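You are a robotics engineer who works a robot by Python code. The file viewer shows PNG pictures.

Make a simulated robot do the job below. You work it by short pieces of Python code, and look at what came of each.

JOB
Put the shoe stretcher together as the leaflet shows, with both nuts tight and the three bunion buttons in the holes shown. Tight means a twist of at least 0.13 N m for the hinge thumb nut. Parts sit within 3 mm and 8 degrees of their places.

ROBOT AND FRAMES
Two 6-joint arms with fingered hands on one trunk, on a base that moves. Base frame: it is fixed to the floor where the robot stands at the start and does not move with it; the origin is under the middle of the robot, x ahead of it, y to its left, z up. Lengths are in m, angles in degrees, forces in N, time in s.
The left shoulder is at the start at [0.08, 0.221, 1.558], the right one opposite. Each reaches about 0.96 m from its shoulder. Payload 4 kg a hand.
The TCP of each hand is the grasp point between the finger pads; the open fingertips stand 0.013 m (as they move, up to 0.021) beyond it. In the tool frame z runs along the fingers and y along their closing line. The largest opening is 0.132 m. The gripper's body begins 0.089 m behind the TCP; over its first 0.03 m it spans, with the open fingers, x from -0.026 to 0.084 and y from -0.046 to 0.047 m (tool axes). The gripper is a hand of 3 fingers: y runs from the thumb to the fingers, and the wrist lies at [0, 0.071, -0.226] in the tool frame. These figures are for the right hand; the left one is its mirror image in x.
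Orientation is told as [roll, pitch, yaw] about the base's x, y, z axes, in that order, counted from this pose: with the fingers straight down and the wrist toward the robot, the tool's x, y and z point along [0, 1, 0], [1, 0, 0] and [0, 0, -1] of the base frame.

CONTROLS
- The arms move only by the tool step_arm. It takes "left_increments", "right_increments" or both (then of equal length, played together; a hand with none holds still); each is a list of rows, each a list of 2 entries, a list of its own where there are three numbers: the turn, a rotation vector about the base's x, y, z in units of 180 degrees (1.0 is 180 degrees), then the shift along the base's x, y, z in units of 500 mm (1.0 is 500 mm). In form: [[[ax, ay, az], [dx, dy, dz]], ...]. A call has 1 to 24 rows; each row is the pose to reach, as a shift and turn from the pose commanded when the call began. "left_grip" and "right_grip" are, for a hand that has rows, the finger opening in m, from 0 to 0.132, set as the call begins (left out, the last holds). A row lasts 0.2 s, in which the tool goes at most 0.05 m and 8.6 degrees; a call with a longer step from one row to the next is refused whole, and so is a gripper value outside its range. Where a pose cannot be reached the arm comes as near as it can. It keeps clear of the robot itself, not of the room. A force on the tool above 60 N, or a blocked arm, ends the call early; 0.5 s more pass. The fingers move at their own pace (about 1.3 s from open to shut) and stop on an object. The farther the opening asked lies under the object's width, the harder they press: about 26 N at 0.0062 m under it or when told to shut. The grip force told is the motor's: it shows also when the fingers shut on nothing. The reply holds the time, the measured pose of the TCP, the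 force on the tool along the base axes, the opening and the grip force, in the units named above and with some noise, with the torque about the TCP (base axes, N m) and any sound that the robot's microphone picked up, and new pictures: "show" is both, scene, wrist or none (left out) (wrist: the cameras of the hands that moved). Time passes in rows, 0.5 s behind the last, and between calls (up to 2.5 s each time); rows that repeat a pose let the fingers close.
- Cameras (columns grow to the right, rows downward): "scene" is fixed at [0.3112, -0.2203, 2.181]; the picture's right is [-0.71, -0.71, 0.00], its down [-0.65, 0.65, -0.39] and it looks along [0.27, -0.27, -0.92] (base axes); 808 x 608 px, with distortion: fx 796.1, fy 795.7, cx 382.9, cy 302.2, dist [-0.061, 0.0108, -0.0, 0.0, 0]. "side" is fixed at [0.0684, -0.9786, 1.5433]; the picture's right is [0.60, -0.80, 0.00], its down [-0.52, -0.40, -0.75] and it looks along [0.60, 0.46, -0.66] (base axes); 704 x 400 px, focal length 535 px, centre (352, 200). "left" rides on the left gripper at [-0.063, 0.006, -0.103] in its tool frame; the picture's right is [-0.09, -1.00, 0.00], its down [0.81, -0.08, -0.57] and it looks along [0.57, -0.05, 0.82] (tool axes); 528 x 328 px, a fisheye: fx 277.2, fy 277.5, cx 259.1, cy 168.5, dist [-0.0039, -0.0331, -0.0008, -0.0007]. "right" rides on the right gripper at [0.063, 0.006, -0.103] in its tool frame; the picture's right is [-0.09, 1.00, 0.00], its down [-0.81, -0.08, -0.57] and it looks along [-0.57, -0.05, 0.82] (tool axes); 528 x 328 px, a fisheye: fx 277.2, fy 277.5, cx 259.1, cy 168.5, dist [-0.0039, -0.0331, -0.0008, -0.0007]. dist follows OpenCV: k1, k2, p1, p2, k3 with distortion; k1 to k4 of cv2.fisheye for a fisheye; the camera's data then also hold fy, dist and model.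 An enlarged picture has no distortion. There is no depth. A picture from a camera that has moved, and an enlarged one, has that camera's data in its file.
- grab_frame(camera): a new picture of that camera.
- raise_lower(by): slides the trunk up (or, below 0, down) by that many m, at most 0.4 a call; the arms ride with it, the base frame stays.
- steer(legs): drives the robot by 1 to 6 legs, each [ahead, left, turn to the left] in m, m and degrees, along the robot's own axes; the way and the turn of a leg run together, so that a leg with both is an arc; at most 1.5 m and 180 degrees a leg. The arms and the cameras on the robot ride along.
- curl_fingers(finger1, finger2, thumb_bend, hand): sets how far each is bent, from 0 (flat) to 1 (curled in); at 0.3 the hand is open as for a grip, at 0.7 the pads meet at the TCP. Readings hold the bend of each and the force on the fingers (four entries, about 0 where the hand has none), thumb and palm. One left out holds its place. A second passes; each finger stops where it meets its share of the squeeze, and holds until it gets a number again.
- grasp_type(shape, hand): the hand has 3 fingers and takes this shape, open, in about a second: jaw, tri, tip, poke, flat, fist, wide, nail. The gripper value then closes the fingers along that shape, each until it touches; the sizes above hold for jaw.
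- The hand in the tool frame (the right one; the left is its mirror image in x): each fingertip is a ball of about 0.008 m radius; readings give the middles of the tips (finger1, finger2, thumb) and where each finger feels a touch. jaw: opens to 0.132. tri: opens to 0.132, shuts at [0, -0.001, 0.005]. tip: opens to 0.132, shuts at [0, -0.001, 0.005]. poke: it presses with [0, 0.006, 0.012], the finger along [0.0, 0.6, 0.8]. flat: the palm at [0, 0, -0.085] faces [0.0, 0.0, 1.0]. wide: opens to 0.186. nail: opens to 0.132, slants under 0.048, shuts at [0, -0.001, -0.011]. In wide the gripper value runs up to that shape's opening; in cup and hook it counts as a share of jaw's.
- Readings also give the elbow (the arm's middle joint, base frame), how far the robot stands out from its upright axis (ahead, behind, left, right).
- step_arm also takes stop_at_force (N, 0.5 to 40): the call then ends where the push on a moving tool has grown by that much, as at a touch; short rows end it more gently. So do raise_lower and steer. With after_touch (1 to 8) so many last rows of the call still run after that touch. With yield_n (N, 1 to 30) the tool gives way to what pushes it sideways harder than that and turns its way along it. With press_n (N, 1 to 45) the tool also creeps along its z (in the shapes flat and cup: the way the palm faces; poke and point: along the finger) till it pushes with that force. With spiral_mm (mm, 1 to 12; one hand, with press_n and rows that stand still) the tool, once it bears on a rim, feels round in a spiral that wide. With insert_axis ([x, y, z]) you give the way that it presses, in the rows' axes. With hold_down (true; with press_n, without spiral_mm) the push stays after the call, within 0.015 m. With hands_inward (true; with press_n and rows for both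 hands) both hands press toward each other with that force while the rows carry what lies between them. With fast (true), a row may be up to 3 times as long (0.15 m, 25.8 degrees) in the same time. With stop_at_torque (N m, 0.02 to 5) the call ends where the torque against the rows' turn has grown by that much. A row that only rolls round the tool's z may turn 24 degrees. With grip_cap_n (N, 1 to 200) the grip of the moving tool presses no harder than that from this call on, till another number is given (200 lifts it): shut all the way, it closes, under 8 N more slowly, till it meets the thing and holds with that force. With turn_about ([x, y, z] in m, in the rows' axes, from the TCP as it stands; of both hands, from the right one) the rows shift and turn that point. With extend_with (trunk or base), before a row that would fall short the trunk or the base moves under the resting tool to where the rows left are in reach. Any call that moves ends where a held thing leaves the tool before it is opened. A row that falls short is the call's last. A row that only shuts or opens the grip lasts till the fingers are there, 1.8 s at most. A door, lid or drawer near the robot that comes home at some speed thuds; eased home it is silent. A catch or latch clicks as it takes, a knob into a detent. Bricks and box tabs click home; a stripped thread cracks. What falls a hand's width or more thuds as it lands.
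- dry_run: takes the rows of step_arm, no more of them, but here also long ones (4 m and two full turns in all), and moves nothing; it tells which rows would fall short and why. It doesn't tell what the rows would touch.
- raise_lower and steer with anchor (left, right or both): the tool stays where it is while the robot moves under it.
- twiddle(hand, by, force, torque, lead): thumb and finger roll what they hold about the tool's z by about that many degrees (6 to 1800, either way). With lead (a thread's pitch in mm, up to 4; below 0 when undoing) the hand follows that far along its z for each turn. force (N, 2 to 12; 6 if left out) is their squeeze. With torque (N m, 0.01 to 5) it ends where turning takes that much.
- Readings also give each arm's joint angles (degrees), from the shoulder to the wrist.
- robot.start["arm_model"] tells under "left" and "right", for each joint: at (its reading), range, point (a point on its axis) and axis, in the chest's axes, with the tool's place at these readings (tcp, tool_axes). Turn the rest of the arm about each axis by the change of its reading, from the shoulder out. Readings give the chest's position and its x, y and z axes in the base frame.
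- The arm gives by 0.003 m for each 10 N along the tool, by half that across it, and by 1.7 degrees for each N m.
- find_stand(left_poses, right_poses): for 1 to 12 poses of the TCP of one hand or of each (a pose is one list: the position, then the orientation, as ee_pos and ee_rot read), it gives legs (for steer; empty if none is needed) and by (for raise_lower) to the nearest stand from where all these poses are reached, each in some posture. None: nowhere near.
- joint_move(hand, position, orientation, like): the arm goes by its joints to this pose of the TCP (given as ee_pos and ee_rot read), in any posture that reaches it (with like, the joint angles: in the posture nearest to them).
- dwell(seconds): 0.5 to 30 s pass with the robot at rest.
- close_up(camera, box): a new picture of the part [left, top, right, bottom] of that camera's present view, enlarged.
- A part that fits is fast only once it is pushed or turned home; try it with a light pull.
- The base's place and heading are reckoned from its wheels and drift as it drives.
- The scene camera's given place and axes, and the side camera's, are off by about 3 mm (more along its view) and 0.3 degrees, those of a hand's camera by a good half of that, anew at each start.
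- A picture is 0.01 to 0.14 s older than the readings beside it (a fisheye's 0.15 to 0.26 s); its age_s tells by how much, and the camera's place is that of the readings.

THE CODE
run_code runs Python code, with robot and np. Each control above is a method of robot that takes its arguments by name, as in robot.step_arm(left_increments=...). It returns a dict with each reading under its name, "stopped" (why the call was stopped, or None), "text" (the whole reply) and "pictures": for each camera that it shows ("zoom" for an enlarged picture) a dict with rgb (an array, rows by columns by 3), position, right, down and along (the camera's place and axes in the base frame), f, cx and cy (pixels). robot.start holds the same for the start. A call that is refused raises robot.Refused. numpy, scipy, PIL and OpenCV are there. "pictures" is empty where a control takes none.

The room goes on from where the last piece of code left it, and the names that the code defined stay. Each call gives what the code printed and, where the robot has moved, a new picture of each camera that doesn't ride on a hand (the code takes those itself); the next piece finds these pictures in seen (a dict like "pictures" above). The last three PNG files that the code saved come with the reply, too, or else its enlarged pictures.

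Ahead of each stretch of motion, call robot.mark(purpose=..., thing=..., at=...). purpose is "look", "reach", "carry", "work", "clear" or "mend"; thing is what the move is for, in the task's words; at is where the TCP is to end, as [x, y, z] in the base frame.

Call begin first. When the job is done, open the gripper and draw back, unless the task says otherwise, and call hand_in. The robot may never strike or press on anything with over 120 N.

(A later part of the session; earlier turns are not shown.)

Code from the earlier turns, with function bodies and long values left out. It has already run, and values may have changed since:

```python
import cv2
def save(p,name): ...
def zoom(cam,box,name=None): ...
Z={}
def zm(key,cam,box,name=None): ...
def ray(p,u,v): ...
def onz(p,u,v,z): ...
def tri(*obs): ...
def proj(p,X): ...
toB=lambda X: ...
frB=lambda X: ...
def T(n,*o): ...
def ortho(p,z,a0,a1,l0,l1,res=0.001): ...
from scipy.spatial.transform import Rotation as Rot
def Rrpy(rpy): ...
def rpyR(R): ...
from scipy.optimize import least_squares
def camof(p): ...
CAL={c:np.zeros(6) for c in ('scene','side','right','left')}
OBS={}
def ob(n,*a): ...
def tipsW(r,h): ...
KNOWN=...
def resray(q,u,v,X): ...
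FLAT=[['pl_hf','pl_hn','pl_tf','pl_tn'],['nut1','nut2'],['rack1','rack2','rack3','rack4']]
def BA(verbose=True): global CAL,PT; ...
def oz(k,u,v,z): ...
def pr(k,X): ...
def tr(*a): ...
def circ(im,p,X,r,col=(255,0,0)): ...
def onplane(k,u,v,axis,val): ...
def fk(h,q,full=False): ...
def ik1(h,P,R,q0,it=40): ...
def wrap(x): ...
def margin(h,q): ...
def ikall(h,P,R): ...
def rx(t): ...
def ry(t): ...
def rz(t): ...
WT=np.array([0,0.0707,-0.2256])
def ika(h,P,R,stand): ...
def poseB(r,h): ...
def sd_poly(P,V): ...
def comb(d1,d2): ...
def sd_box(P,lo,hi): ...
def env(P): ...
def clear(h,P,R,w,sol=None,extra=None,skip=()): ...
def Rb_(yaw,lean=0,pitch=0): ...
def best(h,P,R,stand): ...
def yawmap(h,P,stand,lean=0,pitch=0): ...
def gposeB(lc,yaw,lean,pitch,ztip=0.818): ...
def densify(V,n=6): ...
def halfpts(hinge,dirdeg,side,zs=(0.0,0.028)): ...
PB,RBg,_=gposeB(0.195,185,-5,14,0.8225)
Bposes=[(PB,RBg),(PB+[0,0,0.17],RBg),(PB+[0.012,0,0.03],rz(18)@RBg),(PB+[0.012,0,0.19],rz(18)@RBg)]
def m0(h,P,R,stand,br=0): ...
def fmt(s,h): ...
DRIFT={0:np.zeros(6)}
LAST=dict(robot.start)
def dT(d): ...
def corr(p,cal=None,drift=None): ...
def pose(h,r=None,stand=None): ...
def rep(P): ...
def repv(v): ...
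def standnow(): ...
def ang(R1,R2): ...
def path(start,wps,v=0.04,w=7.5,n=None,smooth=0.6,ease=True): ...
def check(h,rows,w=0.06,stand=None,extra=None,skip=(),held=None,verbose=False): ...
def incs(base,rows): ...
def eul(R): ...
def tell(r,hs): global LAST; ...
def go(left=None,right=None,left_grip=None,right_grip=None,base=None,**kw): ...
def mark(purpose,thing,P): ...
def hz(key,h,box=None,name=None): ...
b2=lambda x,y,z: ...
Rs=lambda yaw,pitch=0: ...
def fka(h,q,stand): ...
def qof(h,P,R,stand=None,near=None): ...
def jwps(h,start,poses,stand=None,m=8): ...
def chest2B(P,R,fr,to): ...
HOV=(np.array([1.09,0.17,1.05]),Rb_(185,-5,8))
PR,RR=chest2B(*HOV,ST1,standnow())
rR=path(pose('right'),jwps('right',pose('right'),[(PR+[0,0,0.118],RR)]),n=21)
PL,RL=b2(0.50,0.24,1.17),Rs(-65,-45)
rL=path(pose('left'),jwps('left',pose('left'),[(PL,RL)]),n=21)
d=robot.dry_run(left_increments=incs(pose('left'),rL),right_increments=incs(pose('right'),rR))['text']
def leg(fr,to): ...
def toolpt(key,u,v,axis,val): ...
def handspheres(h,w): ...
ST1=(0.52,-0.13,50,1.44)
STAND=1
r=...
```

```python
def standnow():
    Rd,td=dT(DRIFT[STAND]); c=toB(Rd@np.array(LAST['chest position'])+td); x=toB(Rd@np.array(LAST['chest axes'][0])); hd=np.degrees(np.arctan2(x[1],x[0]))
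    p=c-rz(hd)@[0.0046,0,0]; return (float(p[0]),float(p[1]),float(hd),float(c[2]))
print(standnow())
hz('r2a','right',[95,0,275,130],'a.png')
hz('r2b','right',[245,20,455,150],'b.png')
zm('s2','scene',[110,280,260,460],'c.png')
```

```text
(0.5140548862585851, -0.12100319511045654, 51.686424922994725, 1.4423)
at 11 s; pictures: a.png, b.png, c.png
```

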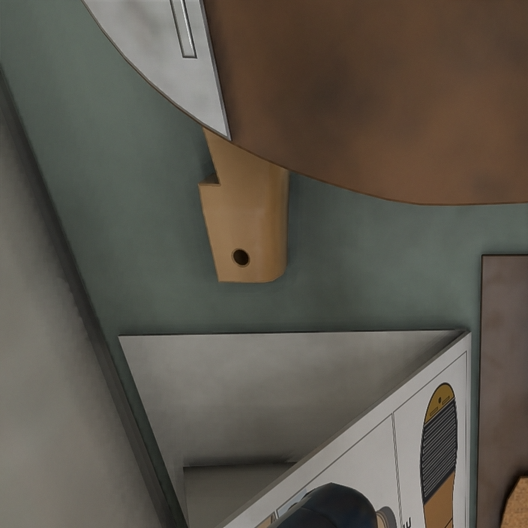

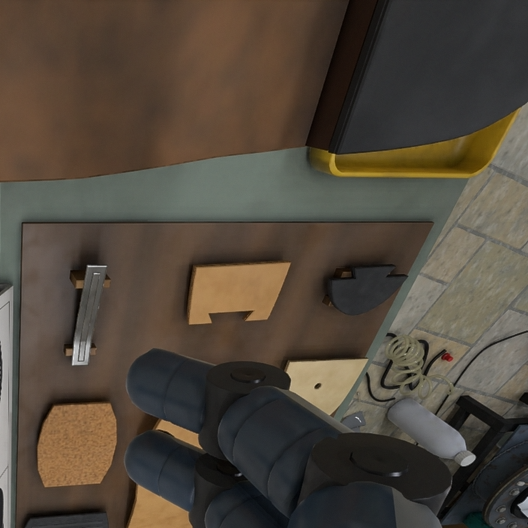

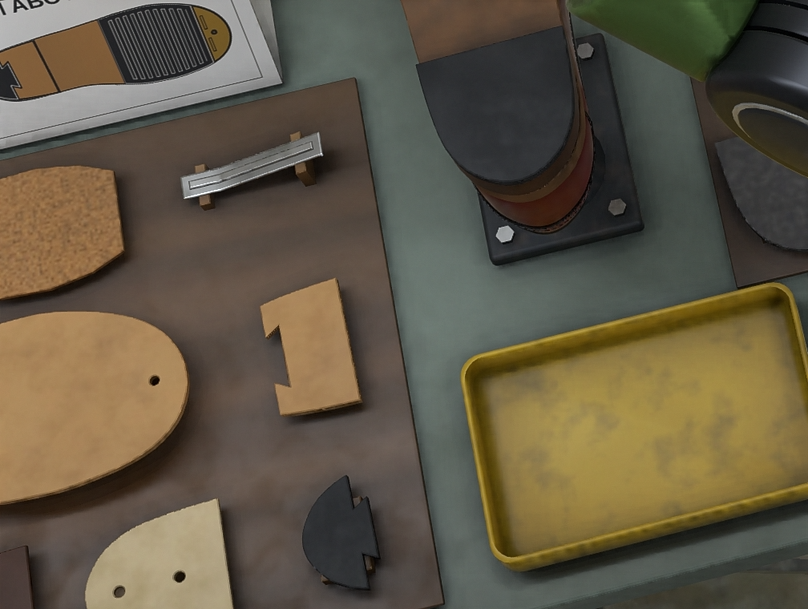

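```python
for k in ('r0_a','r0_b','r0_c','start_right','start_left','l0_base'): Z[k]['stand']=0; Z[k]['r']=robot.start
TOOLK=[]  # (pic,u,v,tool point,sigma)
ZK={}     # soft heights
def BA(verbose=True,show=None):
    global CAL,PT,DRIFT
    cams=list(CAL); sts=[s for s in DRIFT if s]; names=[n for n in OBS if len(OBS[n])>1]; nc=6*len(cams); ns=6*len(sts)
    x0=np.concatenate([CAL[c] for c in cams]+[DRIFT[s] for s in sts]+[PT[n] if n in PT else tri(*[(corr(Z[k]),u,v) for k,u,v in OBS[n]])[0] for n in names])
    RC={}
    def rc(k,u,v):
        if (k,u,v) not in RC:
            p=Z[k]; R=np.stack([p['right'],p['down'],p['along']],1); d=np.linalg.solve(R,ray(p,u,v)[1]); RC[k,u,v]=d/np.linalg.norm(d)
        return RC[k,u,v]
    def f(x):
        cal={c:x[6*i:6*i+6] for i,c in enumerate(cams)}; dr={0:np.zeros(6),**{s:x[nc+6*i:nc+6*i+6] for i,s in enumerate(sts)}}; P=dict(zip(names,x[nc+ns:].reshape(-1,3)))
        Q={}
        def rr(k,u,v,X):
            if k not in Q: q=corr(Z[k],cal,dr); Q[k]=(q['position'],np.stack([q['right'],q['down'],q['along']],1))
            o,R=Q[k]; c=(X-o)@R; d=rc(k,u,v); e=c-d*(c@d); return e
        r=[]
        for c in cams:
            s=[.003,.003,.005]+[np.radians(.3)]*3 if c in('scene','side') else [.0017,.0017,.0025]+[np.radians(.17)]*3
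            r.append(cal[c]/np.array(s))
        for s in sts: r.append(dr[s]/np.array([.02,.02,.0005,.0007,.0007,.02]))
        for n in names:
            for k,u,v in OBS[n]: r.append(rr(k,u,v,P[n])/(0.0004 if camof(Z[k]) in('scene','side') else 0.0007))
            if n in ZK: r.append([(P[n][2]-ZK[n][0])/ZK[n][1]])
        for k,u,v,X,s in KNOWN: r.append(rr(k,u,v,X)/s)
        for k,u,v,h,rd,stn,X,s in TOOLK:
            Rd,td=dT(dr[stn]); r.append(rr(k,u,v,Rd@(np.array(rd[h+'_ee_pos'])+Rrpy(rd[h+'_ee_rot'])@X)+td)/s)
        for g in FLAT:
            zz=np.array([P[n][2] for n in g]); r.append((zz-zz.mean())/0.0003)
        return np.concatenate(r)
    s=least_squares(f,x0,x_scale=0.001,loss='soft_l1',f_scale=2,max_nfev=25)
    CAL={c:s.x[6*i:6*i+6] for i,c in enumerate(cams)}; DRIFT={0:np.zeros(6),**{k:s.x[nc+6*i:nc+6*i+6] for i,k in enumerate(sts)}}; PT=dict(zip(names,s.x[nc+ns:].reshape(-1,3)))
    if verbose:
        for c in cams: print(c,CAL[c][:3]*1000,np.degrees(CAL[c][3:]))
        for k in sts: print('drift',k,toB(DRIFT[k][:3])*1000,np.degrees(DRIFT[k][3:]))
        for n in (show or names): print(n,toB(PT[n]),[round(float(1000*np.linalg.norm(resray(corr(Z[k]),u,v,PT[n]))),1) for k,u,v in OBS[n]])
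ob('Bh','s_halfB',119,327,'r2a',241,257.5); ob('Bc','s_halfB',74,297,'r2a',219,281); ob('Bn','d_B',332,81,'r2a',199,184)
ob('shoeL','r2a',230.5,139)
ob('m2a','s2',356,78,'r2a',482,255,'r2b',22,223.5,'r0_c',366,512); ob('m2b','s2',444,603,'r2b',434,222,'r0_c',168,381)
ob('lf2b','s_gap',282,224,'r2a',119,336); ob('lf2f','s_gap',322,498,'r2a',471,333)
ob('hl','s2',179.5,576.5,'r2b',318,386,'r0_c',407.5,194.5)
ob('lf2t','s_gap',144,45,'r2',54.5,242.5)
ob('blk1','s2',336,279,'r2b',191,265);ob('blk2','s2',361,401,'r2b',292,261)
BA(show=['Bh','Bc','Bn','shoeL','m2a','m2b','lf2b','lf2f','lf2t','hl','blk1','blk2','studF','studN'])
print(pose('right')[0],eul(pose('right')[1]),standnow())
```

```text
scene [ 1.0746  0.3915 -1.165 ] [ 0.2236 -0.159   0.2694]
side [0.5472 0.2441 1.5702] [ 0.0299 -0.2018 -0.0408]
right [ 0.1921 -0.1289 -2.2511] [ 0.106  -0.1735  0.0062]
left [ 0.  0. -0.] [ 0. -0.  0.]
drift 1 [-0.2121 -5.098  -0.1441] [-0.0104  0.0089 -0.5063]
Bh [1.163  0.2087 0.8361] [0.1, 0.2]
Bc [1.1757 0.2192 0.8351] [0.1, 0.3]
Bn [1.1754 0.1798 0.8314] [0.2, 0.5]
shoeL [1.1293 0.1513 0.971 ] [0.1, 0.0, 0.4]
m2a [1.045  0.2154 0.8038] [0.3, 0.3, 0.5, 0.6]
m2b [0.7394 0.2156 0.8037] [0.2, 0.2, 0.7]
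lf2b [1.243  0.255  0.8015] [0.2, 0.6]
lf2f [1.0508 0.2563 0.8043] [0.1, 0.4]
lf2t [1.2024 0.2555 1.0643] [0.0, 0.0]
hl [0.7842 0.3428 0.8173] [0.1, 0.4, 0.7]
blk1 [0.9255 0.2415 0.8136] [0.2, 0.7]
blk2 [0.8527 0.2378 0.8188] [0.1, 0.3]
studF [ 0.8173 -0.3355  0.8545] [0.1, 0.0, 0.2]
studN [ 0.7814 -0.3355  0.8541] [0.2, 0.1, 0.5]
[1.0783 0.209  1.0529] yaw -172.9 lean -4.9 pitch 8.0 (0.5145773202540033, -0.12343881128849062, 51.18009627784847, 1.4421480209561262)
at 11 s; pictures: none, as the robot has not moved
```

```python
PB=np.array([1.161,0.196,0.8275]); RBg=Rb_(185,-5,14)
r1=path(pose('right'),[([1.145,0.202,1.02],Rb_(185,-5,13)),([1.162,0.199,0.975],RBg)],v=0.03)
check('right',r1,0.05)
r2=path(r1[-1],[([1.162,0.199,0.88],RBg),(PB,RBg)],v=0.02,ease=False); check('right',r2,0.05,skip=('table',))
mark('reach','right toe half',PB)
go(right=r1)
hz('r3','right',None,'a.png')
zm('s3','scene',[60,130,260,300],'b.png');zm('d3','side',[300,0,480,160],'c.png')
```

```text
right 6 rows; margin 19, min elbow 79, max dq 5, clearance (0.0198, 'wall', 3, 5) end q [   9.   30.   79.  -11.  -84. -143.]
right 8 rows; margin 30, min elbow 55, max dq 4, clearance (0.0099, 'shoe', 13, 5) end q [   9.   29.   55.  -13.  -60. -138.]
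right t=12.9 [1.1623 0.1991 0.9748] yaw -173.5 lean -4.8 pitch 14.2 F [-0.2  0.3  1.5] M [0. 0. 0.] w 0.0489 g 0.1 ff [0.1, 0.0, 0.0, 0.0, 0.0, 0.0] q [8.9, 29.1, 0.0, 80.3, -11.3, -84.7, -142.7]
  > right joints allow a turn about the tool's z of: [70.0, -30.0]
at 13 s; pictures: scene, side, a.png, b.png, c.png
```

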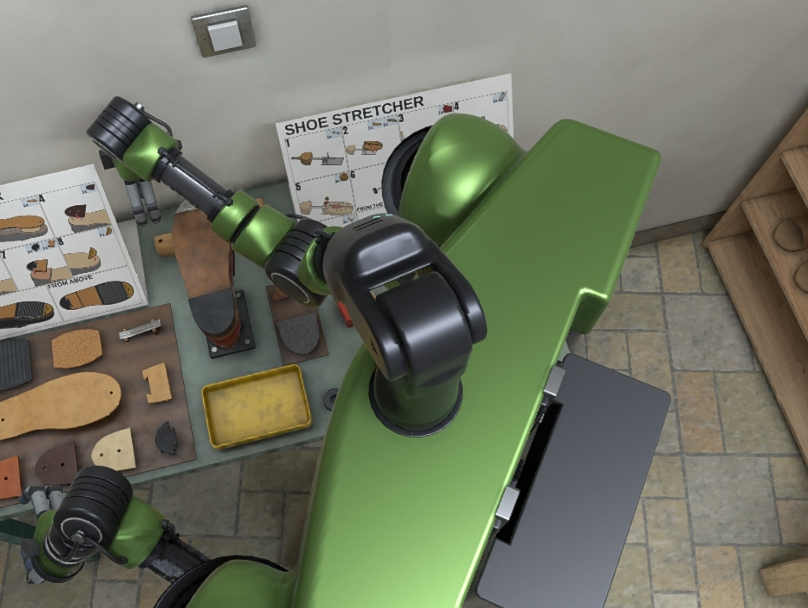

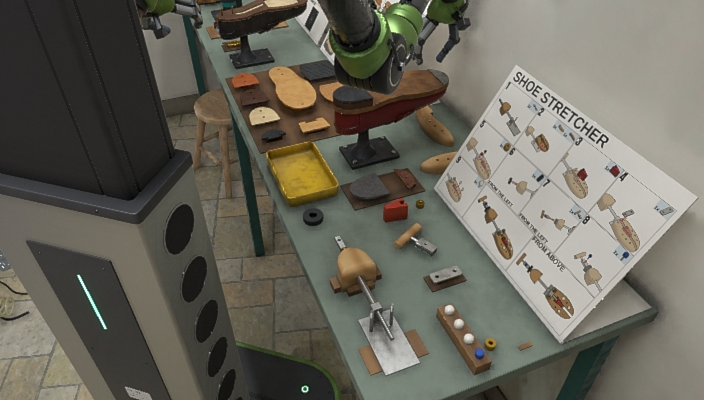

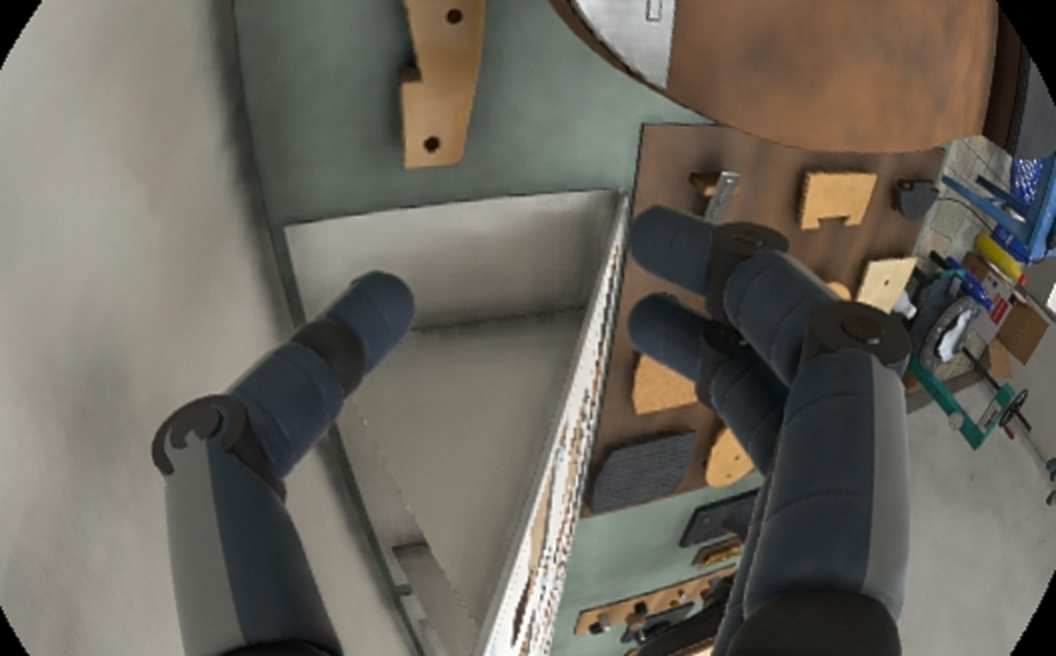

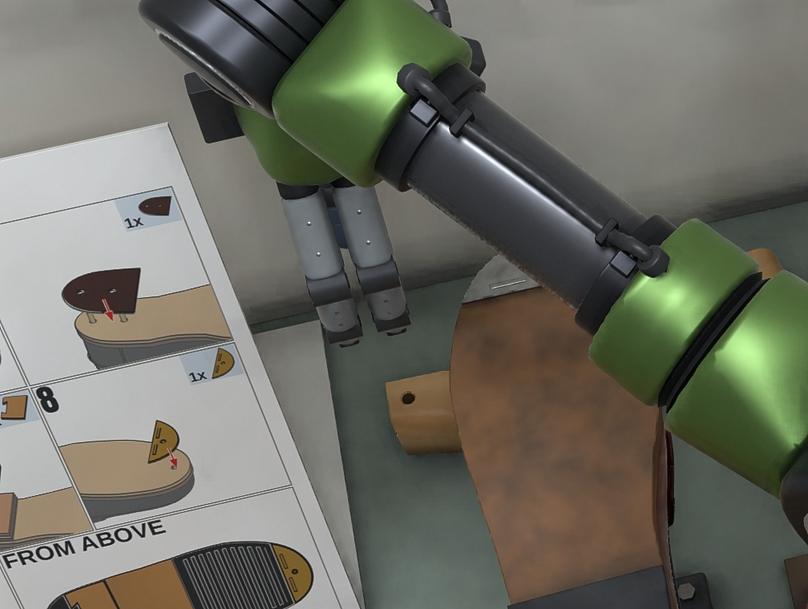

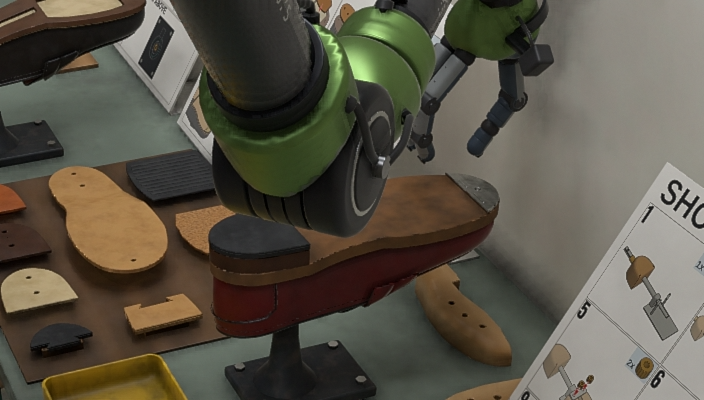

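```python
def overlay(key,h,w,name,P=None,R=None):
    p=corr(Z[key]);im=p['rgb'].copy()
    if P is None: P,R=pose(h)
    for s in handspheres(h,w): circ(im,p,frB(P+R@s[:3]),s[3])
    save(im,name)
overlay('s3','right',0.049,'b.png');overlay('d3','right',0.049,'c.png')
hz('r3a','right',[130,0,350,140],'a.png')
print(pr('r3a',[toB(PT[n]) for n in ('Bh','Bc','Bn','shoeL','m2a','lf2b','lf2f')]))
```

```text
[[238.5724 301.6755]
 [211.9391 326.5503]
 [200.7205 228.1376]
 [481.5684 232.0075]
 [451.7803 277.4569]
 [ 81.5935 380.2628]
 [430.6999 351.0388]]
at 13 s; pictures: b.png, c.png, a.png
```

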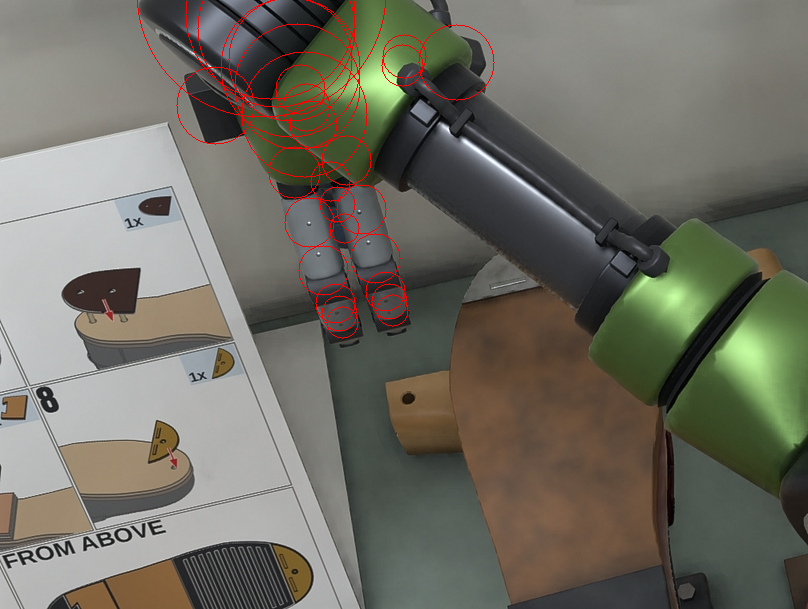

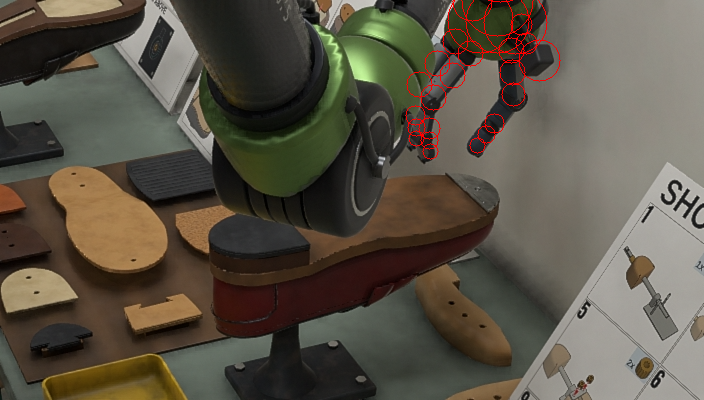

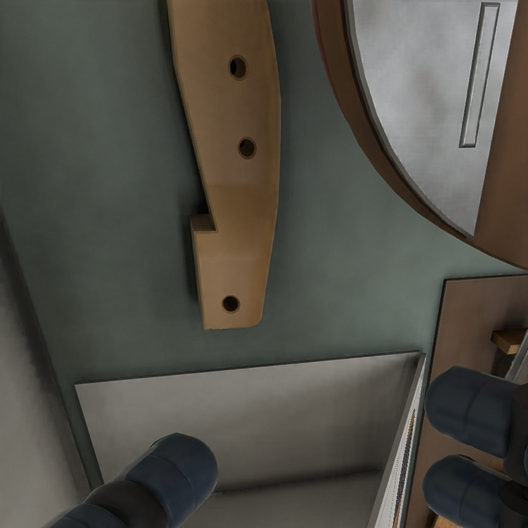

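```python
ob('Bh','r3a',231,303.5);ob('Bc','r3a',204,329);ob('Bn','r3a',193.5,231);ob('m2a','r3a',444,280);ob('lf2b','r3a',75,384)
ob('B1','r3a',247.5,148,'d_B',316,123);ob('B2','r3a',237.5,67.5,'d_B',341,146)
for i in range(3):
    p=robot.grab_frame(camera='right'); print(p['pictures']['right']['position'],p['pictures']['right']['along'],p['pictures']['right']['right'],p['pictures']['right']['age_s'],list(p.keys())[:6])
P,R=np.array(LAST['right_ee_pos']),Rrpy(LAST['right_ee_rot']); p=p['pictures']['right']; print((p['position']-P)@R,p['along']@R,p['right']@R)
for k in ('start_right','r1','r2'):
    p=Z[k];P,R=np.array(p['r']['right_ee_pos']),Rrpy(p['r']['right_ee_rot']); print((p['position']-P)@R,p['along']@R,p['right']@R)
BA(show=['Bh','Bc','Bn','B1','B2','shoeL','m2a','m2b','lf2b','lf2f','lf2t','hl','blk1','blk2','studF','studN'])
print(pose('right')[0],eul(pose('right')[1]))
```

```text
[ 1.0894 -0.4839  1.0699] [ 0.1494  0.6526 -0.7428] [-0.8476  0.4713  0.2435] 0.186 ['stopped', 'text', 'taken', 'pictures']
[ 1.0894 -0.4839  1.0699] [ 0.1494  0.6526 -0.7428] [-0.8476  0.4713  0.2435] 0.186 ['stopped', 'text', 'taken', 'pictures']
[ 1.0894 -0.4839  1.0699] [ 0.1494  0.6526 -0.7428] [-0.8476  0.4713  0.2435] 0.186 ['stopped', 'text', 'taken', 'pictures']
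[ 0.0632  0.0063 -0.1034] [-0.5731 -0.0549  0.8176] [-0.0947  0.9954  0.0005]
[ 0.0641  0.0081 -0.1025] [-0.5712 -0.0538  0.819 ] [-0.0909  0.9959  0.0022]
[ 0.0623  0.0065 -0.1028] [-0.5725 -0.0551  0.8181] [-0.0955  0.9954  0.0002]
[ 0.0636  0.0074 -0.1028] [-0.5723 -0.0507  0.8185] [-0.0923  0.9958 -0.0027]
scene [ 3.2374  0.3468 -5.55  ] [ 0.2175 -0.3004  0.1932]
side [ 1.706  -1.379  -0.6727] [-0.1223 -0.2326 -0.0159]
right [ 0.7541 -2.6563 -2.5504] [ 0.1601 -0.2596 -0.2749]
left [0. 0. 0.] [ 0.  0. -0.]
drift 1 [0.0336 0.9276 0.029 ] [-0.0067  0.008  -0.7226]
Bh [1.1673 0.2131 0.8297] [0.1, 1.0, 0.6]
Bc [1.1803 0.2239 0.8281] [0.1, 1.1, 0.9]
Bn [1.1792 0.1837 0.8261] [0.1, 1.0, 0.8]
B1 [1.1551 0.156  0.8223] [0.0, 0.0]
B2 [1.1566 0.1317 0.8224] [0.5, 0.2]
shoeL [1.1321 0.1545 0.9675] [0.3, 0.1, 0.9]
m2a [1.0476 0.2194 0.7983] [0.3, 0.7, 0.5, 0.7, 1.8]
m2b [0.7397 0.2189 0.7989] [0.3, 0.4, 0.8]
lf2b [1.2492 0.2607 0.7931] [0.5, 0.1, 2.0]
lf2f [1.0529 0.2603 0.7999] [0.0, 0.1]
lf2t [1.2047 0.2592 1.0628] [0.0, 0.0]
hl [0.7846 0.3472 0.8125] [0.0, 0.4, 0.4]
blk1 [0.9268 0.2451 0.8094] [0.2, 0.8]
blk2 [0.8535 0.2413 0.8145] [0.1, 0.3]
studF [ 0.8184 -0.3354  0.8519] [0.1, 0.1, 0.2]
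studN [ 0.7823 -0.3353  0.8516] [0.2, 0.1, 0.8]
[1.1641 0.2038 0.975 ] yaw -173.7 lean -4.8 pitch 14.1
at 13 s; pictures: none, as the robot has not moved
```

```python
p=robot.grab_frame(camera='right'); print(p['taken'],p['text'])
def shift(a,b):
    a=cv2.cvtColor(a,cv2.COLOR_RGB2GRAY).astype(np.float32);b=cv2.cvtColor(b,cv2.COLOR_RGB2GRAY).astype(np.float32); return cv2.phaseCorrelate(a,b)
print(shift(Z['r3']['rgb'][0:100,170:300],p['pictures']['right']['rgb'][0:100,170:300]))
for k in ('r2','r2a','r2b','r3','r3a'): print(k,Z[k]['position'],Z[k]['along'],Z[k]['right'],Z[k]['age_s'])
print(proj(corr(Z['r3']),PT['Bh']),proj(corr(Z['r2']),PT['Bh']))
```

```text
taken
((0.48209949958481957, 0.007184553201739163), 1.0168009150469746)
r2 [ 1.0119 -0.4288  1.1492] [ 0.2103  0.619  -0.7567] [-0.8726  0.468   0.1402] 0.172
r2a [ 1.0119 -0.4288  1.1492] [ 0.2103  0.619  -0.7567] [-0.8726  0.468   0.1402] 0.172
r2b [ 1.0119 -0.4288  1.1492] [ 0.2103  0.619  -0.7567] [-0.8726  0.468   0.1402] 0.172
r3 [ 1.0894 -0.4839  1.0699] [ 0.1494  0.6526 -0.7428] [-0.8476  0.4713  0.2435] 0.186
r3a [ 1.0894 -0.4839  1.0699] [ 0.1494  0.6526 -0.7428] [-0.8476  0.4713  0.2435] 0.186
[[216.8408  71.374 ]] [[156.7218  46.1835]]
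at 13 s; pictures: none, as the robot has not moved
```

```python
VIEW={}
def vkey(p): return (p['cam'],tuple(np.round(p['position'],4)),tuple(np.round(p['along'],4)))
def corr(p,cal=None,drift=None,view=None):
    cam=camof(p); c=(cal or CAL)[cam]
    if '_R' not in p:
        R=np.stack([p['right'],p['down'],p['along']],1).astype(float); U,_,Vt=np.linalg.svd(R); p['_R']=U@Vt
    R=p['_R']
    if cam in('left','right'): c=c+(VIEW if view is None else view).get(vkey(p),0)
    pos=np.array(p['position'])+R@c[:3]; R2=R@cv2.Rodrigues(np.array(c[3:],float))[0]
    if cam in('left','right'):
        Rd,td=dT((drift or DRIFT)[p.get('stand',0)]); pos=Rd@pos+td; R2=Rd@R2
    q=dict(p); q['position']=pos; q['right'],q['down'],q['along']=R2.T; q['cam']=cam; q['_R']=R2
    return q
from scipy.sparse import lil_matrix
def BA(verbose=True,show=None):
    global CAL,PT,DRIFT,VIEW
    cams=list(CAL); sts=[s for s in DRIFT if s]; names=[n for n in OBS if len(OBS[n])>1]
    keys=sorted({k for n in names for k,u,v in OBS[n]}|{t[0] for t in TOOLK}|{t[0] for t in KNOWN})
    vs=sorted({vkey(Z[k]) for k in keys if camof(Z[k]) in('left','right')})
    nc=6*len(cams); ns=6*len(sts); nv=6*len(vs); ng=nc+ns+nv
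    x0=np.concatenate([CAL[c] for c in cams]+[DRIFT[s] for s in sts]+[VIEW.get(v,np.zeros(6)) for v in vs]+[PT[n] if n in PT else tri(*[(corr(Z[k]),u,v) for k,u,v in OBS[n]])[0] for n in names])
    def rc(k,u,v):
        p=Z[k]; R=np.stack([p['right'],p['down'],p['along']],1); d=np.linalg.solve(R,ray(p,u,v)[1]); return d/np.linalg.norm(d)
    O=[(keys.index(k),i,rc(k,u,v),0.0004) for i,n in enumerate(names) for k,u,v in OBS[n]]
    ki=np.array([o[0] for o in O]);pi=np.array([o[1] for o in O]);D=np.array([o[2] for o in O]);sg=np.array([o[3] for o in O])
    KD=[rc(*t[:3]) for t in KNOWN]; TD=[rc(*t[:3]) for t in TOOLK]
    def f(x):
        cal={c:x[6*i:6*i+6] for i,c in enumerate(cams)}; dr={0:np.zeros(6),**{s:x[nc+6*i:nc+6*i+6] for i,s in enumerate(sts)}}
        vw={v:x[nc+ns+6*i:nc+ns+6*i+6] for i,v in enumerate(vs)}; P=x[ng:].reshape(-1,3)
        Q=[corr(Z[k],cal,dr,vw) for k in keys]; Po=np.array([q['position'] for q in Q]); Ro=np.array([q['_R'] for q in Q])
        c=np.einsum('ni,nij->nj',P[pi]-Po[ki],Ro[ki]); r=[((c-D*(c*D).sum(1)[:,None])/sg[:,None]).ravel()]
        def rr(k,d,X): j=keys.index(k); c=(X-Po[j])@Ro[j]; return c-d*(c@d)
        for c in cams:
            s=[.003,.003,.005]+[np.radians(.3)]*3 if c in('scene','side') else [.0017,.0017,.0025]+[np.radians(.17)]*3
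            r.append(cal[c]/np.array(s))
        for s in sts: r.append(dr[s]/np.array([.02,.02,.0005,.0007,.0007,.02]))
        for v in vs: r.append(vw[v]/np.array([.0005]*3+[np.radians(.2)]*3))
        for n in ZK:
            if n in names: r.append([(P[names.index(n),2]-ZK[n][0])/ZK[n][1]])
        for (k,u,v,X,s),d in zip(KNOWN,KD): r.append(rr(k,d,X)/s)
        for (k,u,v,h,rd,stn,X,s),d in zip(TOOLK,TD):
            Rd,td=dT(dr[stn]); r.append(rr(k,d,Rd@(np.array(rd[h+'_ee_pos'])+Rrpy(rd[h+'_ee_rot'])@X)+td)/s)
        for g in FLAT:
            zz=P[[names.index(n) for n in g],2]; r.append((zz-zz.mean())/0.0003)
        return np.concatenate(r)
    s=least_squares(f,x0,x_scale=0.001,loss='soft_l1',f_scale=2,max_nfev=15)
    CAL={c:s.x[6*i:6*i+6] for i,c in enumerate(cams)}; DRIFT={0:np.zeros(6),**{k:s.x[nc+6*i:nc+6*i+6] for i,k in enumerate(sts)}}
    VIEW={v:s.x[nc+ns+6*i:nc+ns+6*i+6] for i,v in enumerate(vs)}; PT=dict(zip(names,s.x[ng:].reshape(-1,3)))
    if verbose:
        for c in cams: print(c,CAL[c][:3]*1000,np.degrees(CAL[c][3:]))
        for k in sts: print('drift',k,toB(DRIFT[k][:3])*1000,np.degrees(DRIFT[k][3:]))
        for v in vs: print('view',[k for k in keys if camof(Z[k])==v[0] and vkey(Z[k])==v][0],(VIEW[v][:3]*1000).round(1),np.degrees(VIEW[v][3:]).round(2))
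        for n in (show or names): print(n,toB(PT[n]),[round(float(1000*np.linalg.norm(resray(corr(Z[k]),u,v,PT[n]))),1) for k,u,v in OBS[n]])
ob('shoeL','r3a',474,238)
TOOLK.append(('d3',475.5,146.5,'right',LAST,1,np.array([0,-0.0335,0.004]),0.001))
TOOLK.append(('s3',391,316,'right',LAST,1,np.array([0.012,0.033,0.005]),0.0015))
TOOLK.append(('s3',343,327,'right',LAST,1,np.array([-0.012,0.033,0.005]),0.0015))
FLAT.append(['m2a','m2b'])
import time;t=time.time()
BA(show=['Bh','Bc','Bn','B1','B2','shoeL','m2a','m2b','lf2b','lf2f','lf2t','hl','studF','studN','pl_hf']);print(time.time()-t)
print(pose('right')[0],eul(pose('right')[1]))
```

```text
scene [ 2.1153  1.4338 -2.3869] [ 0.2695 -0.1853  0.2457]
side [-0.1535  0.1034  0.9022] [ 0.048  -0.1778 -0.095 ]
right [-0.1722 -0.0084 -3.3108] [ 0.0993 -0.107  -0.0159]
left [ 0.  0. -0.] [-0.  0.  0.]
drift 1 [-2.3127 -4.7115 -0.1582] [-0.0041  0.0206 -0.4893]
view r0_a [ 0.2  0.1 -0.1] [-0.04 -0.17 -0.06]
view r2 [-0.5  0.2  0. ] [ 0.04 -0.22 -0.08]
view r3a [ 0.2 -0.4 -0.1] [0.14 0.24 0.12]
Bh [1.163  0.2087 0.8362] [0.2, 0.1, 0.2]
Bc [1.1758 0.2194 0.835 ] [0.1, 0.2, 0.1]
Bn [1.1751 0.1798 0.8324] [0.2, 0.3, 0.2]
B1 [1.1509 0.152  0.8288] [0.1, 0.1]
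B2 [1.1527 0.128  0.8287] [0.1, 0.1]
shoeL [1.1286 0.1512 0.9723] [0.1, 0.1, 0.3, 0.2]
m2a [1.0451 0.2156 0.8037] [0.4, 0.3, 0.3, 0.5, 0.1]
m2b [0.739  0.2156 0.8035] [0.4, 0.1, 0.5]
lf2b [1.2427 0.2551 0.803 ] [0.5, 0.4, 0.1]
lf2f [1.0506 0.2564 0.8046] [0.3, 0.3]
lf2t [1.2016 0.2555 1.0654] [0.2, 0.2]
hl [0.784  0.3429 0.8171] [0.2, 0.3, 0.3]
studF [ 0.8169 -0.3359  0.8558] [0.1, 0.0, 0.1]
studN [ 0.7811 -0.3358  0.8553] [0.2, 0.1, 0.3]
pl_hf [ 0.8285 -0.3075  0.802 ] [0.0, 0.0]
4.671685457229614
[1.1601 0.1996 0.9747] yaw -173.5 lean -4.8 pitch 14.2
at 13 s; pictures: none, as the robot has not moved
```

```python
PB=np.array([1.161,0.1965,0.8285])
r2=path(pose('right'),[([1.162,0.200,0.89],RBg),(PB,RBg)],v=0.015,ease=False); check('right',r2,0.05,skip=('table',))
go(right=r2,stop_at_force=4)
hz('r4','right',None,'a.png')
zm('s4','scene',[100,150,240,290],'b.png');zm('d4','side',[370,30,490,160],'c.png')
```

```text
right 10 rows; margin 30, min elbow 55, max dq 3, clearance (0.0095, 'leaf2', 10, 3) end q [   9.   29.   55.  -13.  -60. -138.]
right t=19.2 [1.1623 0.1961 0.8273] yaw -174.0 lean -5.3 pitch 14.1 F [-0.8  0.5  1.3] M [ 0.02 -0.02  0.  ] w 0.0489 g 0.1 ff [0.0, 0.0, 0.0, 0.0, 0.0, 0.0] q [9.5, 28.3, 0.0, 57.0, -12.5, -60.8, -137.6]
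  > right joints allow a turn about the tool's z of: [50.0, -20.0]
at 19 s; pictures: scene, side, a.png, b.png, c.png
```

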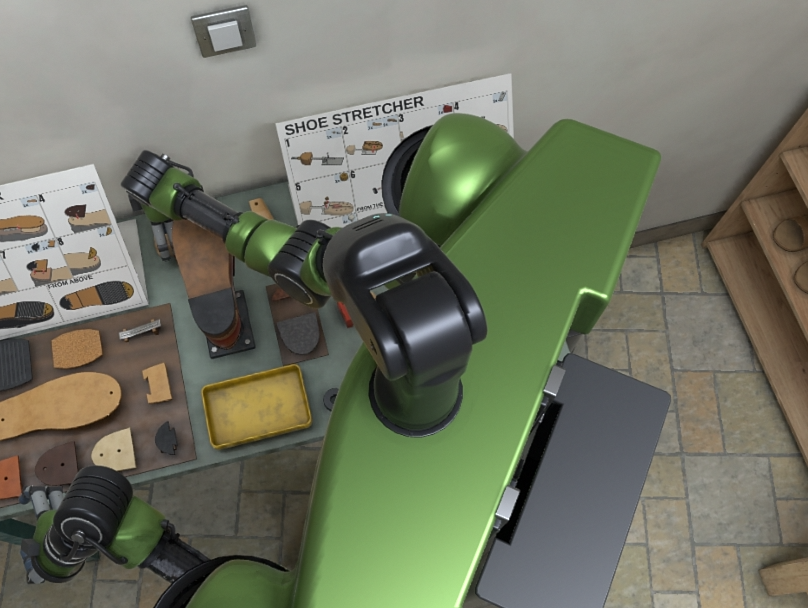

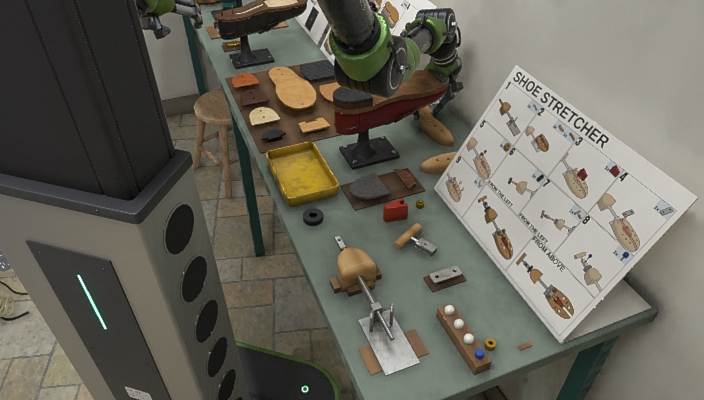

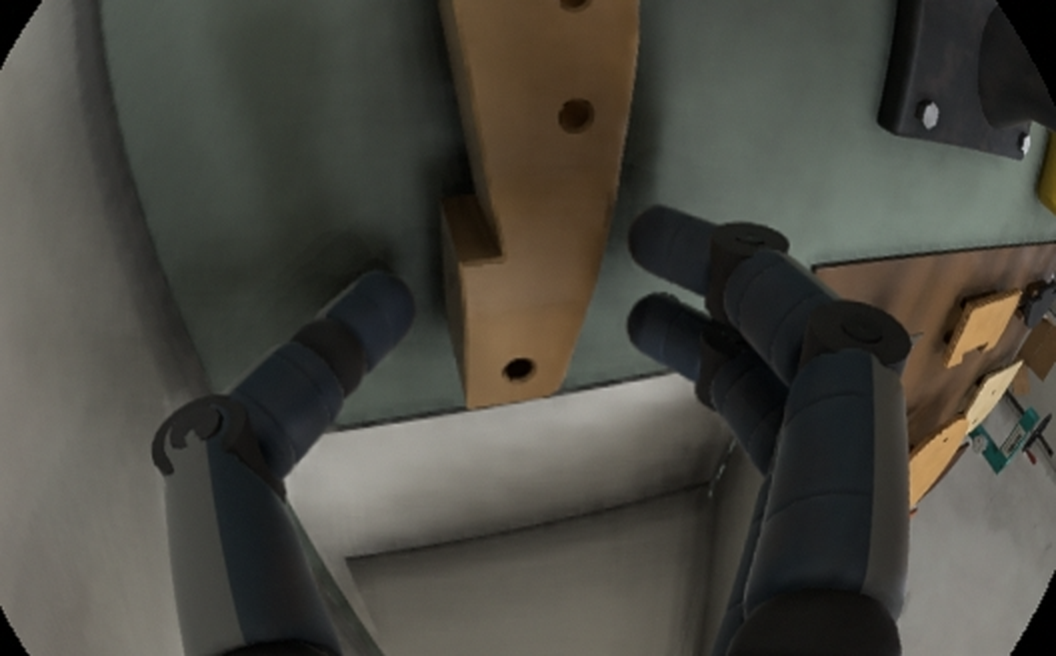

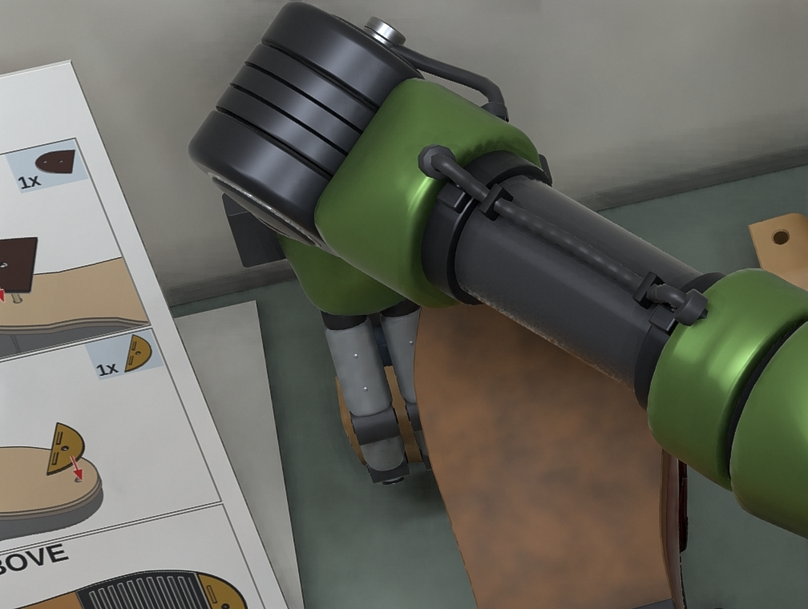

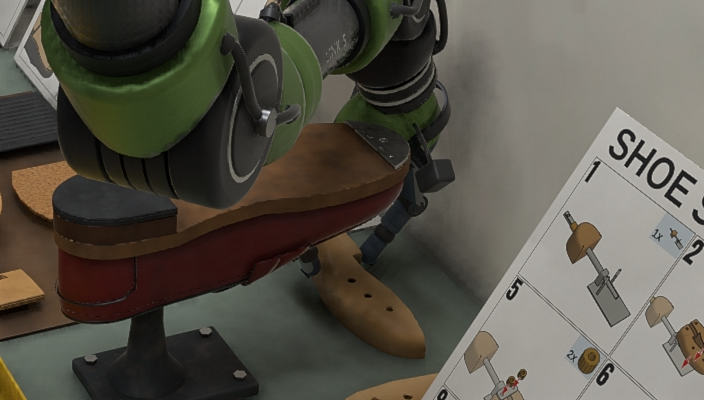

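```python
hz('r4a','right',[160,0,360,215],'a.png')
mark('reach','right toe half',pose('right')[0])
p0=pose('right')
go(right=[p0]*2,right_grip=0.018)
print(LAST['right_fingertips'],LAST['right_bend'])
hz('r5a','right',[160,0,360,215],'b.png')
zm('d5','side',[405,95,470,180],'c.png')
```

```text
right t=20.5 [1.162  0.1961 0.8271] yaw -174.0 lean -5.3 pitch 14.1 F [ 0.2  0.1 -0.9] M [ 0.02  0.   -0.04] w 0.0322 g 26.1 ff [12.4, 9.1, 0.0, 0.1, 21.2, 0.0] q [9.5, 28.3, 0.0, 57.0, -12.5, -60.8, -137.5]
  > right joints allow a turn about the tool's z of: [50.0, -20.0]
[[0.0121, 0.025, 0.0057], [-0.0119, 0.0196, 0.0032], [0.0001, -0.0217, 0.0022]] [0.6, 0.64, 0.61]
at 21 s; pictures: scene, side, a.png, b.png, c.png
```

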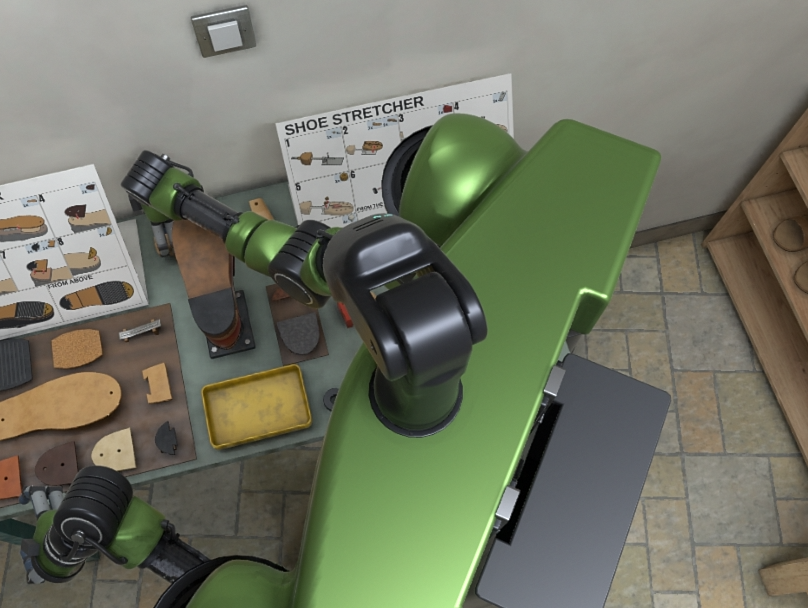

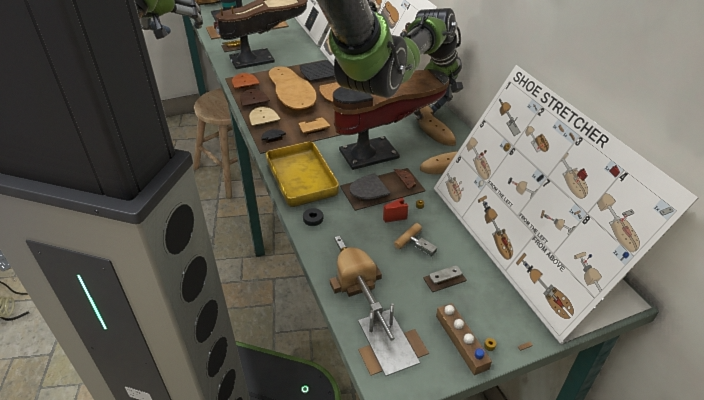

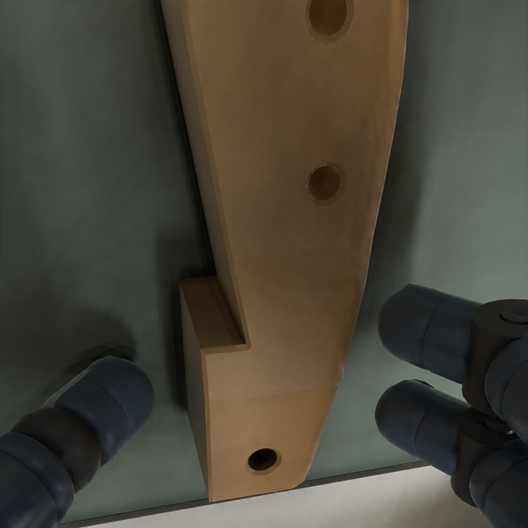

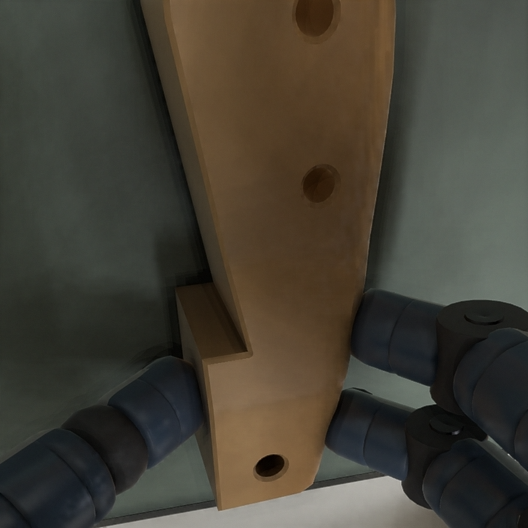

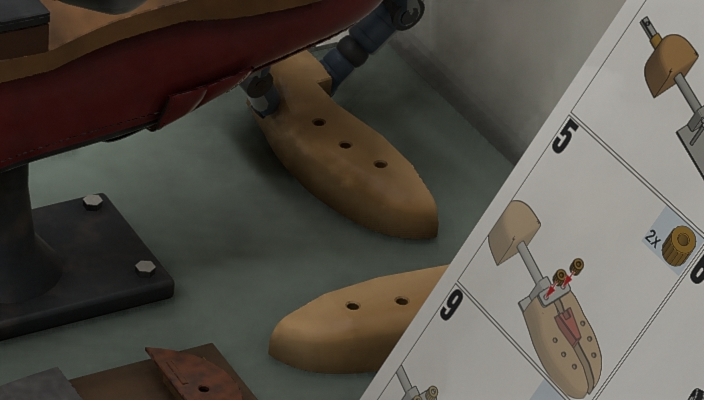

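```python
ob('Bh','r4a',264.5,461.5);ob('Bc','r4a',210,502);ob('Bn','r4a',201,349);ob('B1','r4a',326.5,183.5);ob('B2','r4a',329,16)
ob('Bnb','r4a',180,281,'r3a',191,216.5); ob('Bni','r4a',249,348,'r3a',216,232,'d_B',317,86)
ZK['Bnb']=(0.8003,0.0007)
BA(show=['Bh','Bc','Bn','Bni','Bnb','B1','B2','studF','studN','pl_hf'])
Bm={n:toB(PT[n]) for n in ('Bh','Bc','Bn','Bni','Bnb','B1','B2')}
def fitpose(model,obs,x0=np.zeros(6),c=None,sig=None):
    "rigid motion (about c) of model points that explains the observations"
    c=np.mean(list(model.values()),0) if c is None else c; Q={k:corr(Z[k]) for n,k,u,v in obs}
    def mv(x,X): return (np.asarray(X)-c)@Rot.from_rotvec(x[3:]).as_matrix().T+c+x[:3]
    def f(x):
        r=[resray(Q[k],u,v,frB(mv(x,model[n])))*1000 for n,k,u,v in obs]
        if sig is not None: r.append((x-x0)/sig*0.15)
        return np.concatenate(r)
    s=least_squares(f,x0,x_scale=[.001]*3+[.01]*3); print('fit t',s.x[:3]*1000,'rot',np.degrees(s.x[3:]),'rms',np.sqrt(np.mean(s.fun**2)).round(2))
    return s.x,(lambda X:mv(s.x,X))
o4=[('Bh','r4a',264.5,461.5),('Bc','r4a',210,502),('Bn','r4a',201,349),('B1','r4a',326.5,183.5),('B2','r4a',329,16),('Bnb','r4a',180,281),('Bni','r4a',249,348)]
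o5=[('Bh','r5a',271,467),('Bc','r5a',219.5,510.5),('Bn','r5a',204,360),('B1','r5a',321,184),('B2','r5a',316.5,14),('Bnb','r5a',176,289),('Bni','r5a',251.5,356)]
x4,_=fitpose(Bm,o4,c=Bm['Bh']);x5,mv=fitpose(Bm,o5,c=Bm['Bh'])
P,R=pose('right'); H0=halfpts((1.163,0.2085),-87.8,-1)
Ht=(H0-P)@R
r3=path((P,R),[(P+[0.004,0,0.012],rz(5)@R),(P+[0.010,0,0.04],rz(15)@R),(P+[0.010,0.0,0.19],rz(15)@R)],v=0.016,w=3.5,smooth=0.5)
check('right',r3,0.03,skip=('table',))
for p,r_ in r3:
    E=env(p+Ht@r_.T); print(p,{k:round(float(v.min()),4) for k,v in E.items() if k in('shoe','wall','table')},clear('right',p,r_,0.03,skip=('table',)))
```

```text
scene [ 1.8503  1.3358 -2.1583] [ 0.2654 -0.1743  0.2474]
side [-0.121   0.4131  1.1023] [ 0.0696 -0.1822 -0.0996]
right [-0.1214  0.0513 -3.3155] [ 0.1085 -0.1126 -0.011 ]
left [ 0.  0. -0.] [-0. -0.  0.]
drift 1 [-2.6378 -4.5755 -0.114 ] [-0.0039  0.0179 -0.5191]
view r0_a [ 0.2  0.1 -0. ] [-0.06 -0.17 -0.06]
view r2 [-0.5  0.2  0. ] [ 0.06 -0.22 -0.1 ]
view r4a [-0.  0.  0.] [-0.01  0.02  0.03]
view r3a [ 0.3 -0.4 -0.1] [0.16 0.2  0.11]
Bh [1.163  0.2086 0.8359] [0.3, 0.1, 0.1, 0.1]
Bc [1.1758 0.2192 0.8351] [0.1, 0.2, 0.1, 0.1]
Bn [1.175  0.1795 0.8326] [0.2, 0.3, 0.2, 0.2]
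Bni [1.166  0.1803 0.8319] [0.6, 0.1, 0.6]
Bnb [1.1744 0.1807 0.8002] [0.3, 0.3]
B1 [1.1508 0.1518 0.829 ] [0.1, 0.1, 0.2]
B2 [1.1526 0.128  0.8289] [0.2, 0.1, 0.1]
studF [ 0.8168 -0.3359  0.8559] [0.1, 0.0, 0.1]
studN [ 0.7811 -0.3358  0.8554] [0.2, 0.1, 0.3]
pl_hf [ 0.8285 -0.3074  0.8021] [0.0, 0.0]
fit t [-0.0872  0.0338 -0.1127] rot [ 0.0111 -0.6543 -0.0914] rms 0.19
fit t [-1.6017 -0.0556  1.8354] rot [-0.2545 -2.9571  2.3928] rms 0.24
right 16 rows; margin 14, min elbow 55, max dq 4, clearance (0.0074, 'shoe', 13, 4) end q [  11.   33.   80.   -4.  -87. -158.]
[1.1633 0.196  0.8315] {'shoe': 0.0891, 'wall': 0.0719, 'table': 0.0043} (0.0135, 'leaf2', 10)
[1.1657 0.196  0.8396] {'shoe': 0.0849, 'wall': 0.0624, 'table': 0.0124} (0.0123, 'leaf2', 10)
[1.1678 0.196  0.8484] {'shoe': 0.0799, 'wall': 0.0534, 'table': 0.0212} (0.0111, 'leaf2', 10)
[1.1698 0.196  0.8576] {'shoe': 0.0747, 'wall': 0.0447, 'table': 0.0304} (0.008, 'shoe', 13)
[1.1714 0.196  0.8677] {'shoe': 0.0676, 'wall': 0.0376, 'table': 0.0405} (0.0074, 'shoe', 13)
[1.1718 0.196  0.8812] {'shoe': 0.0545, 'wall': 0.0356, 'table': 0.054} (0.0075, 'shoe', 13)
[1.1718 0.196  0.896 ] {'shoe': 0.04, 'wall': 0.0355, 'table': 0.0688} (0.0075, 'shoe', 13)
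[1.1718 0.196  0.9109] {'shoe': 0.0259, 'wall': 0.0355, 'table': 0.0837} (0.0075, 'shoe', 13)
[1.1718 0.196  0.9258] {'shoe': 0.0136, 'wall': 0.0355, 'table': 0.0986} (0.0092, 'leaf2', 10)
[1.1718 0.196  0.9406] {'shoe': 0.0103, 'wall': 0.0355, 'table': 0.1134} (0.0093, 'wall', 3)
[1.1718 0.196  0.9555] {'shoe': 0.0103, 'wall': 0.0355, 'table': 0.1283} (0.0093, 'wall', 3)
[1.1718 0.196  0.9704] {'shoe': 0.0103, 'wall': 0.0355, 'table': 0.1432} (0.0093, 'wall', 3)
[1.1718 0.196  0.9852] {'shoe': 0.0103, 'wall': 0.0355, 'table': 0.158} (0.0093, 'wall', 3)
[1.1718 0.196  1.0001] {'shoe': 0.0103, 'wall': 0.0355, 'table': 0.1729} (0.0093, 'wall', 3)
[1.1718 0.196  1.0113] {'shoe': 0.0141, 'wall': 0.0355, 'table': 0.1841} (0.0093, 'wall', 3)
[1.1718 0.196  1.0172] {'shoe': 0.0186, 'wall': 0.0355, 'table': 0.19} (0.0093, 'wall', 3)
at 21 s; pictures: none, as the robot has not moved
```

```python
mark('carry','right toe half',r3[-1][0])
go(right=r3,stop_at_force=5)
hz('r6a','right',[160,0,360,215],'a.png')
zm('d6','side',[400,0,520,100],'b.png');zm('s6','scene',[120,130,280,250],'c.png')
```

```text
right t=24.5 [1.17   0.1963 0.905 ] yaw -158.8 lean -1.2 pitch 15.0 F [ 0.3  0.8 -0.5] M [ 0.   -0.02 -0.02] w 0.0166 g 0.1 ff [0.1, 0.1, 0.0, 0.1, 0.0, 0.0] q [10.8, 29.2, 0.0, 68.5, -3.9, -70.8, -157.5]
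STOPPED: stopped in row 9 (right hand): the held thing left the tool; the commanded pose is now the measured one
  > right joints allow a turn about the tool's z of: [90.0, -10.0]
  > stopped in row 9 (right hand): the held thing left the tool; the commanded pose is now the measured one
at 25 s; pictures: scene, side, a.png, b.png, c.png
```

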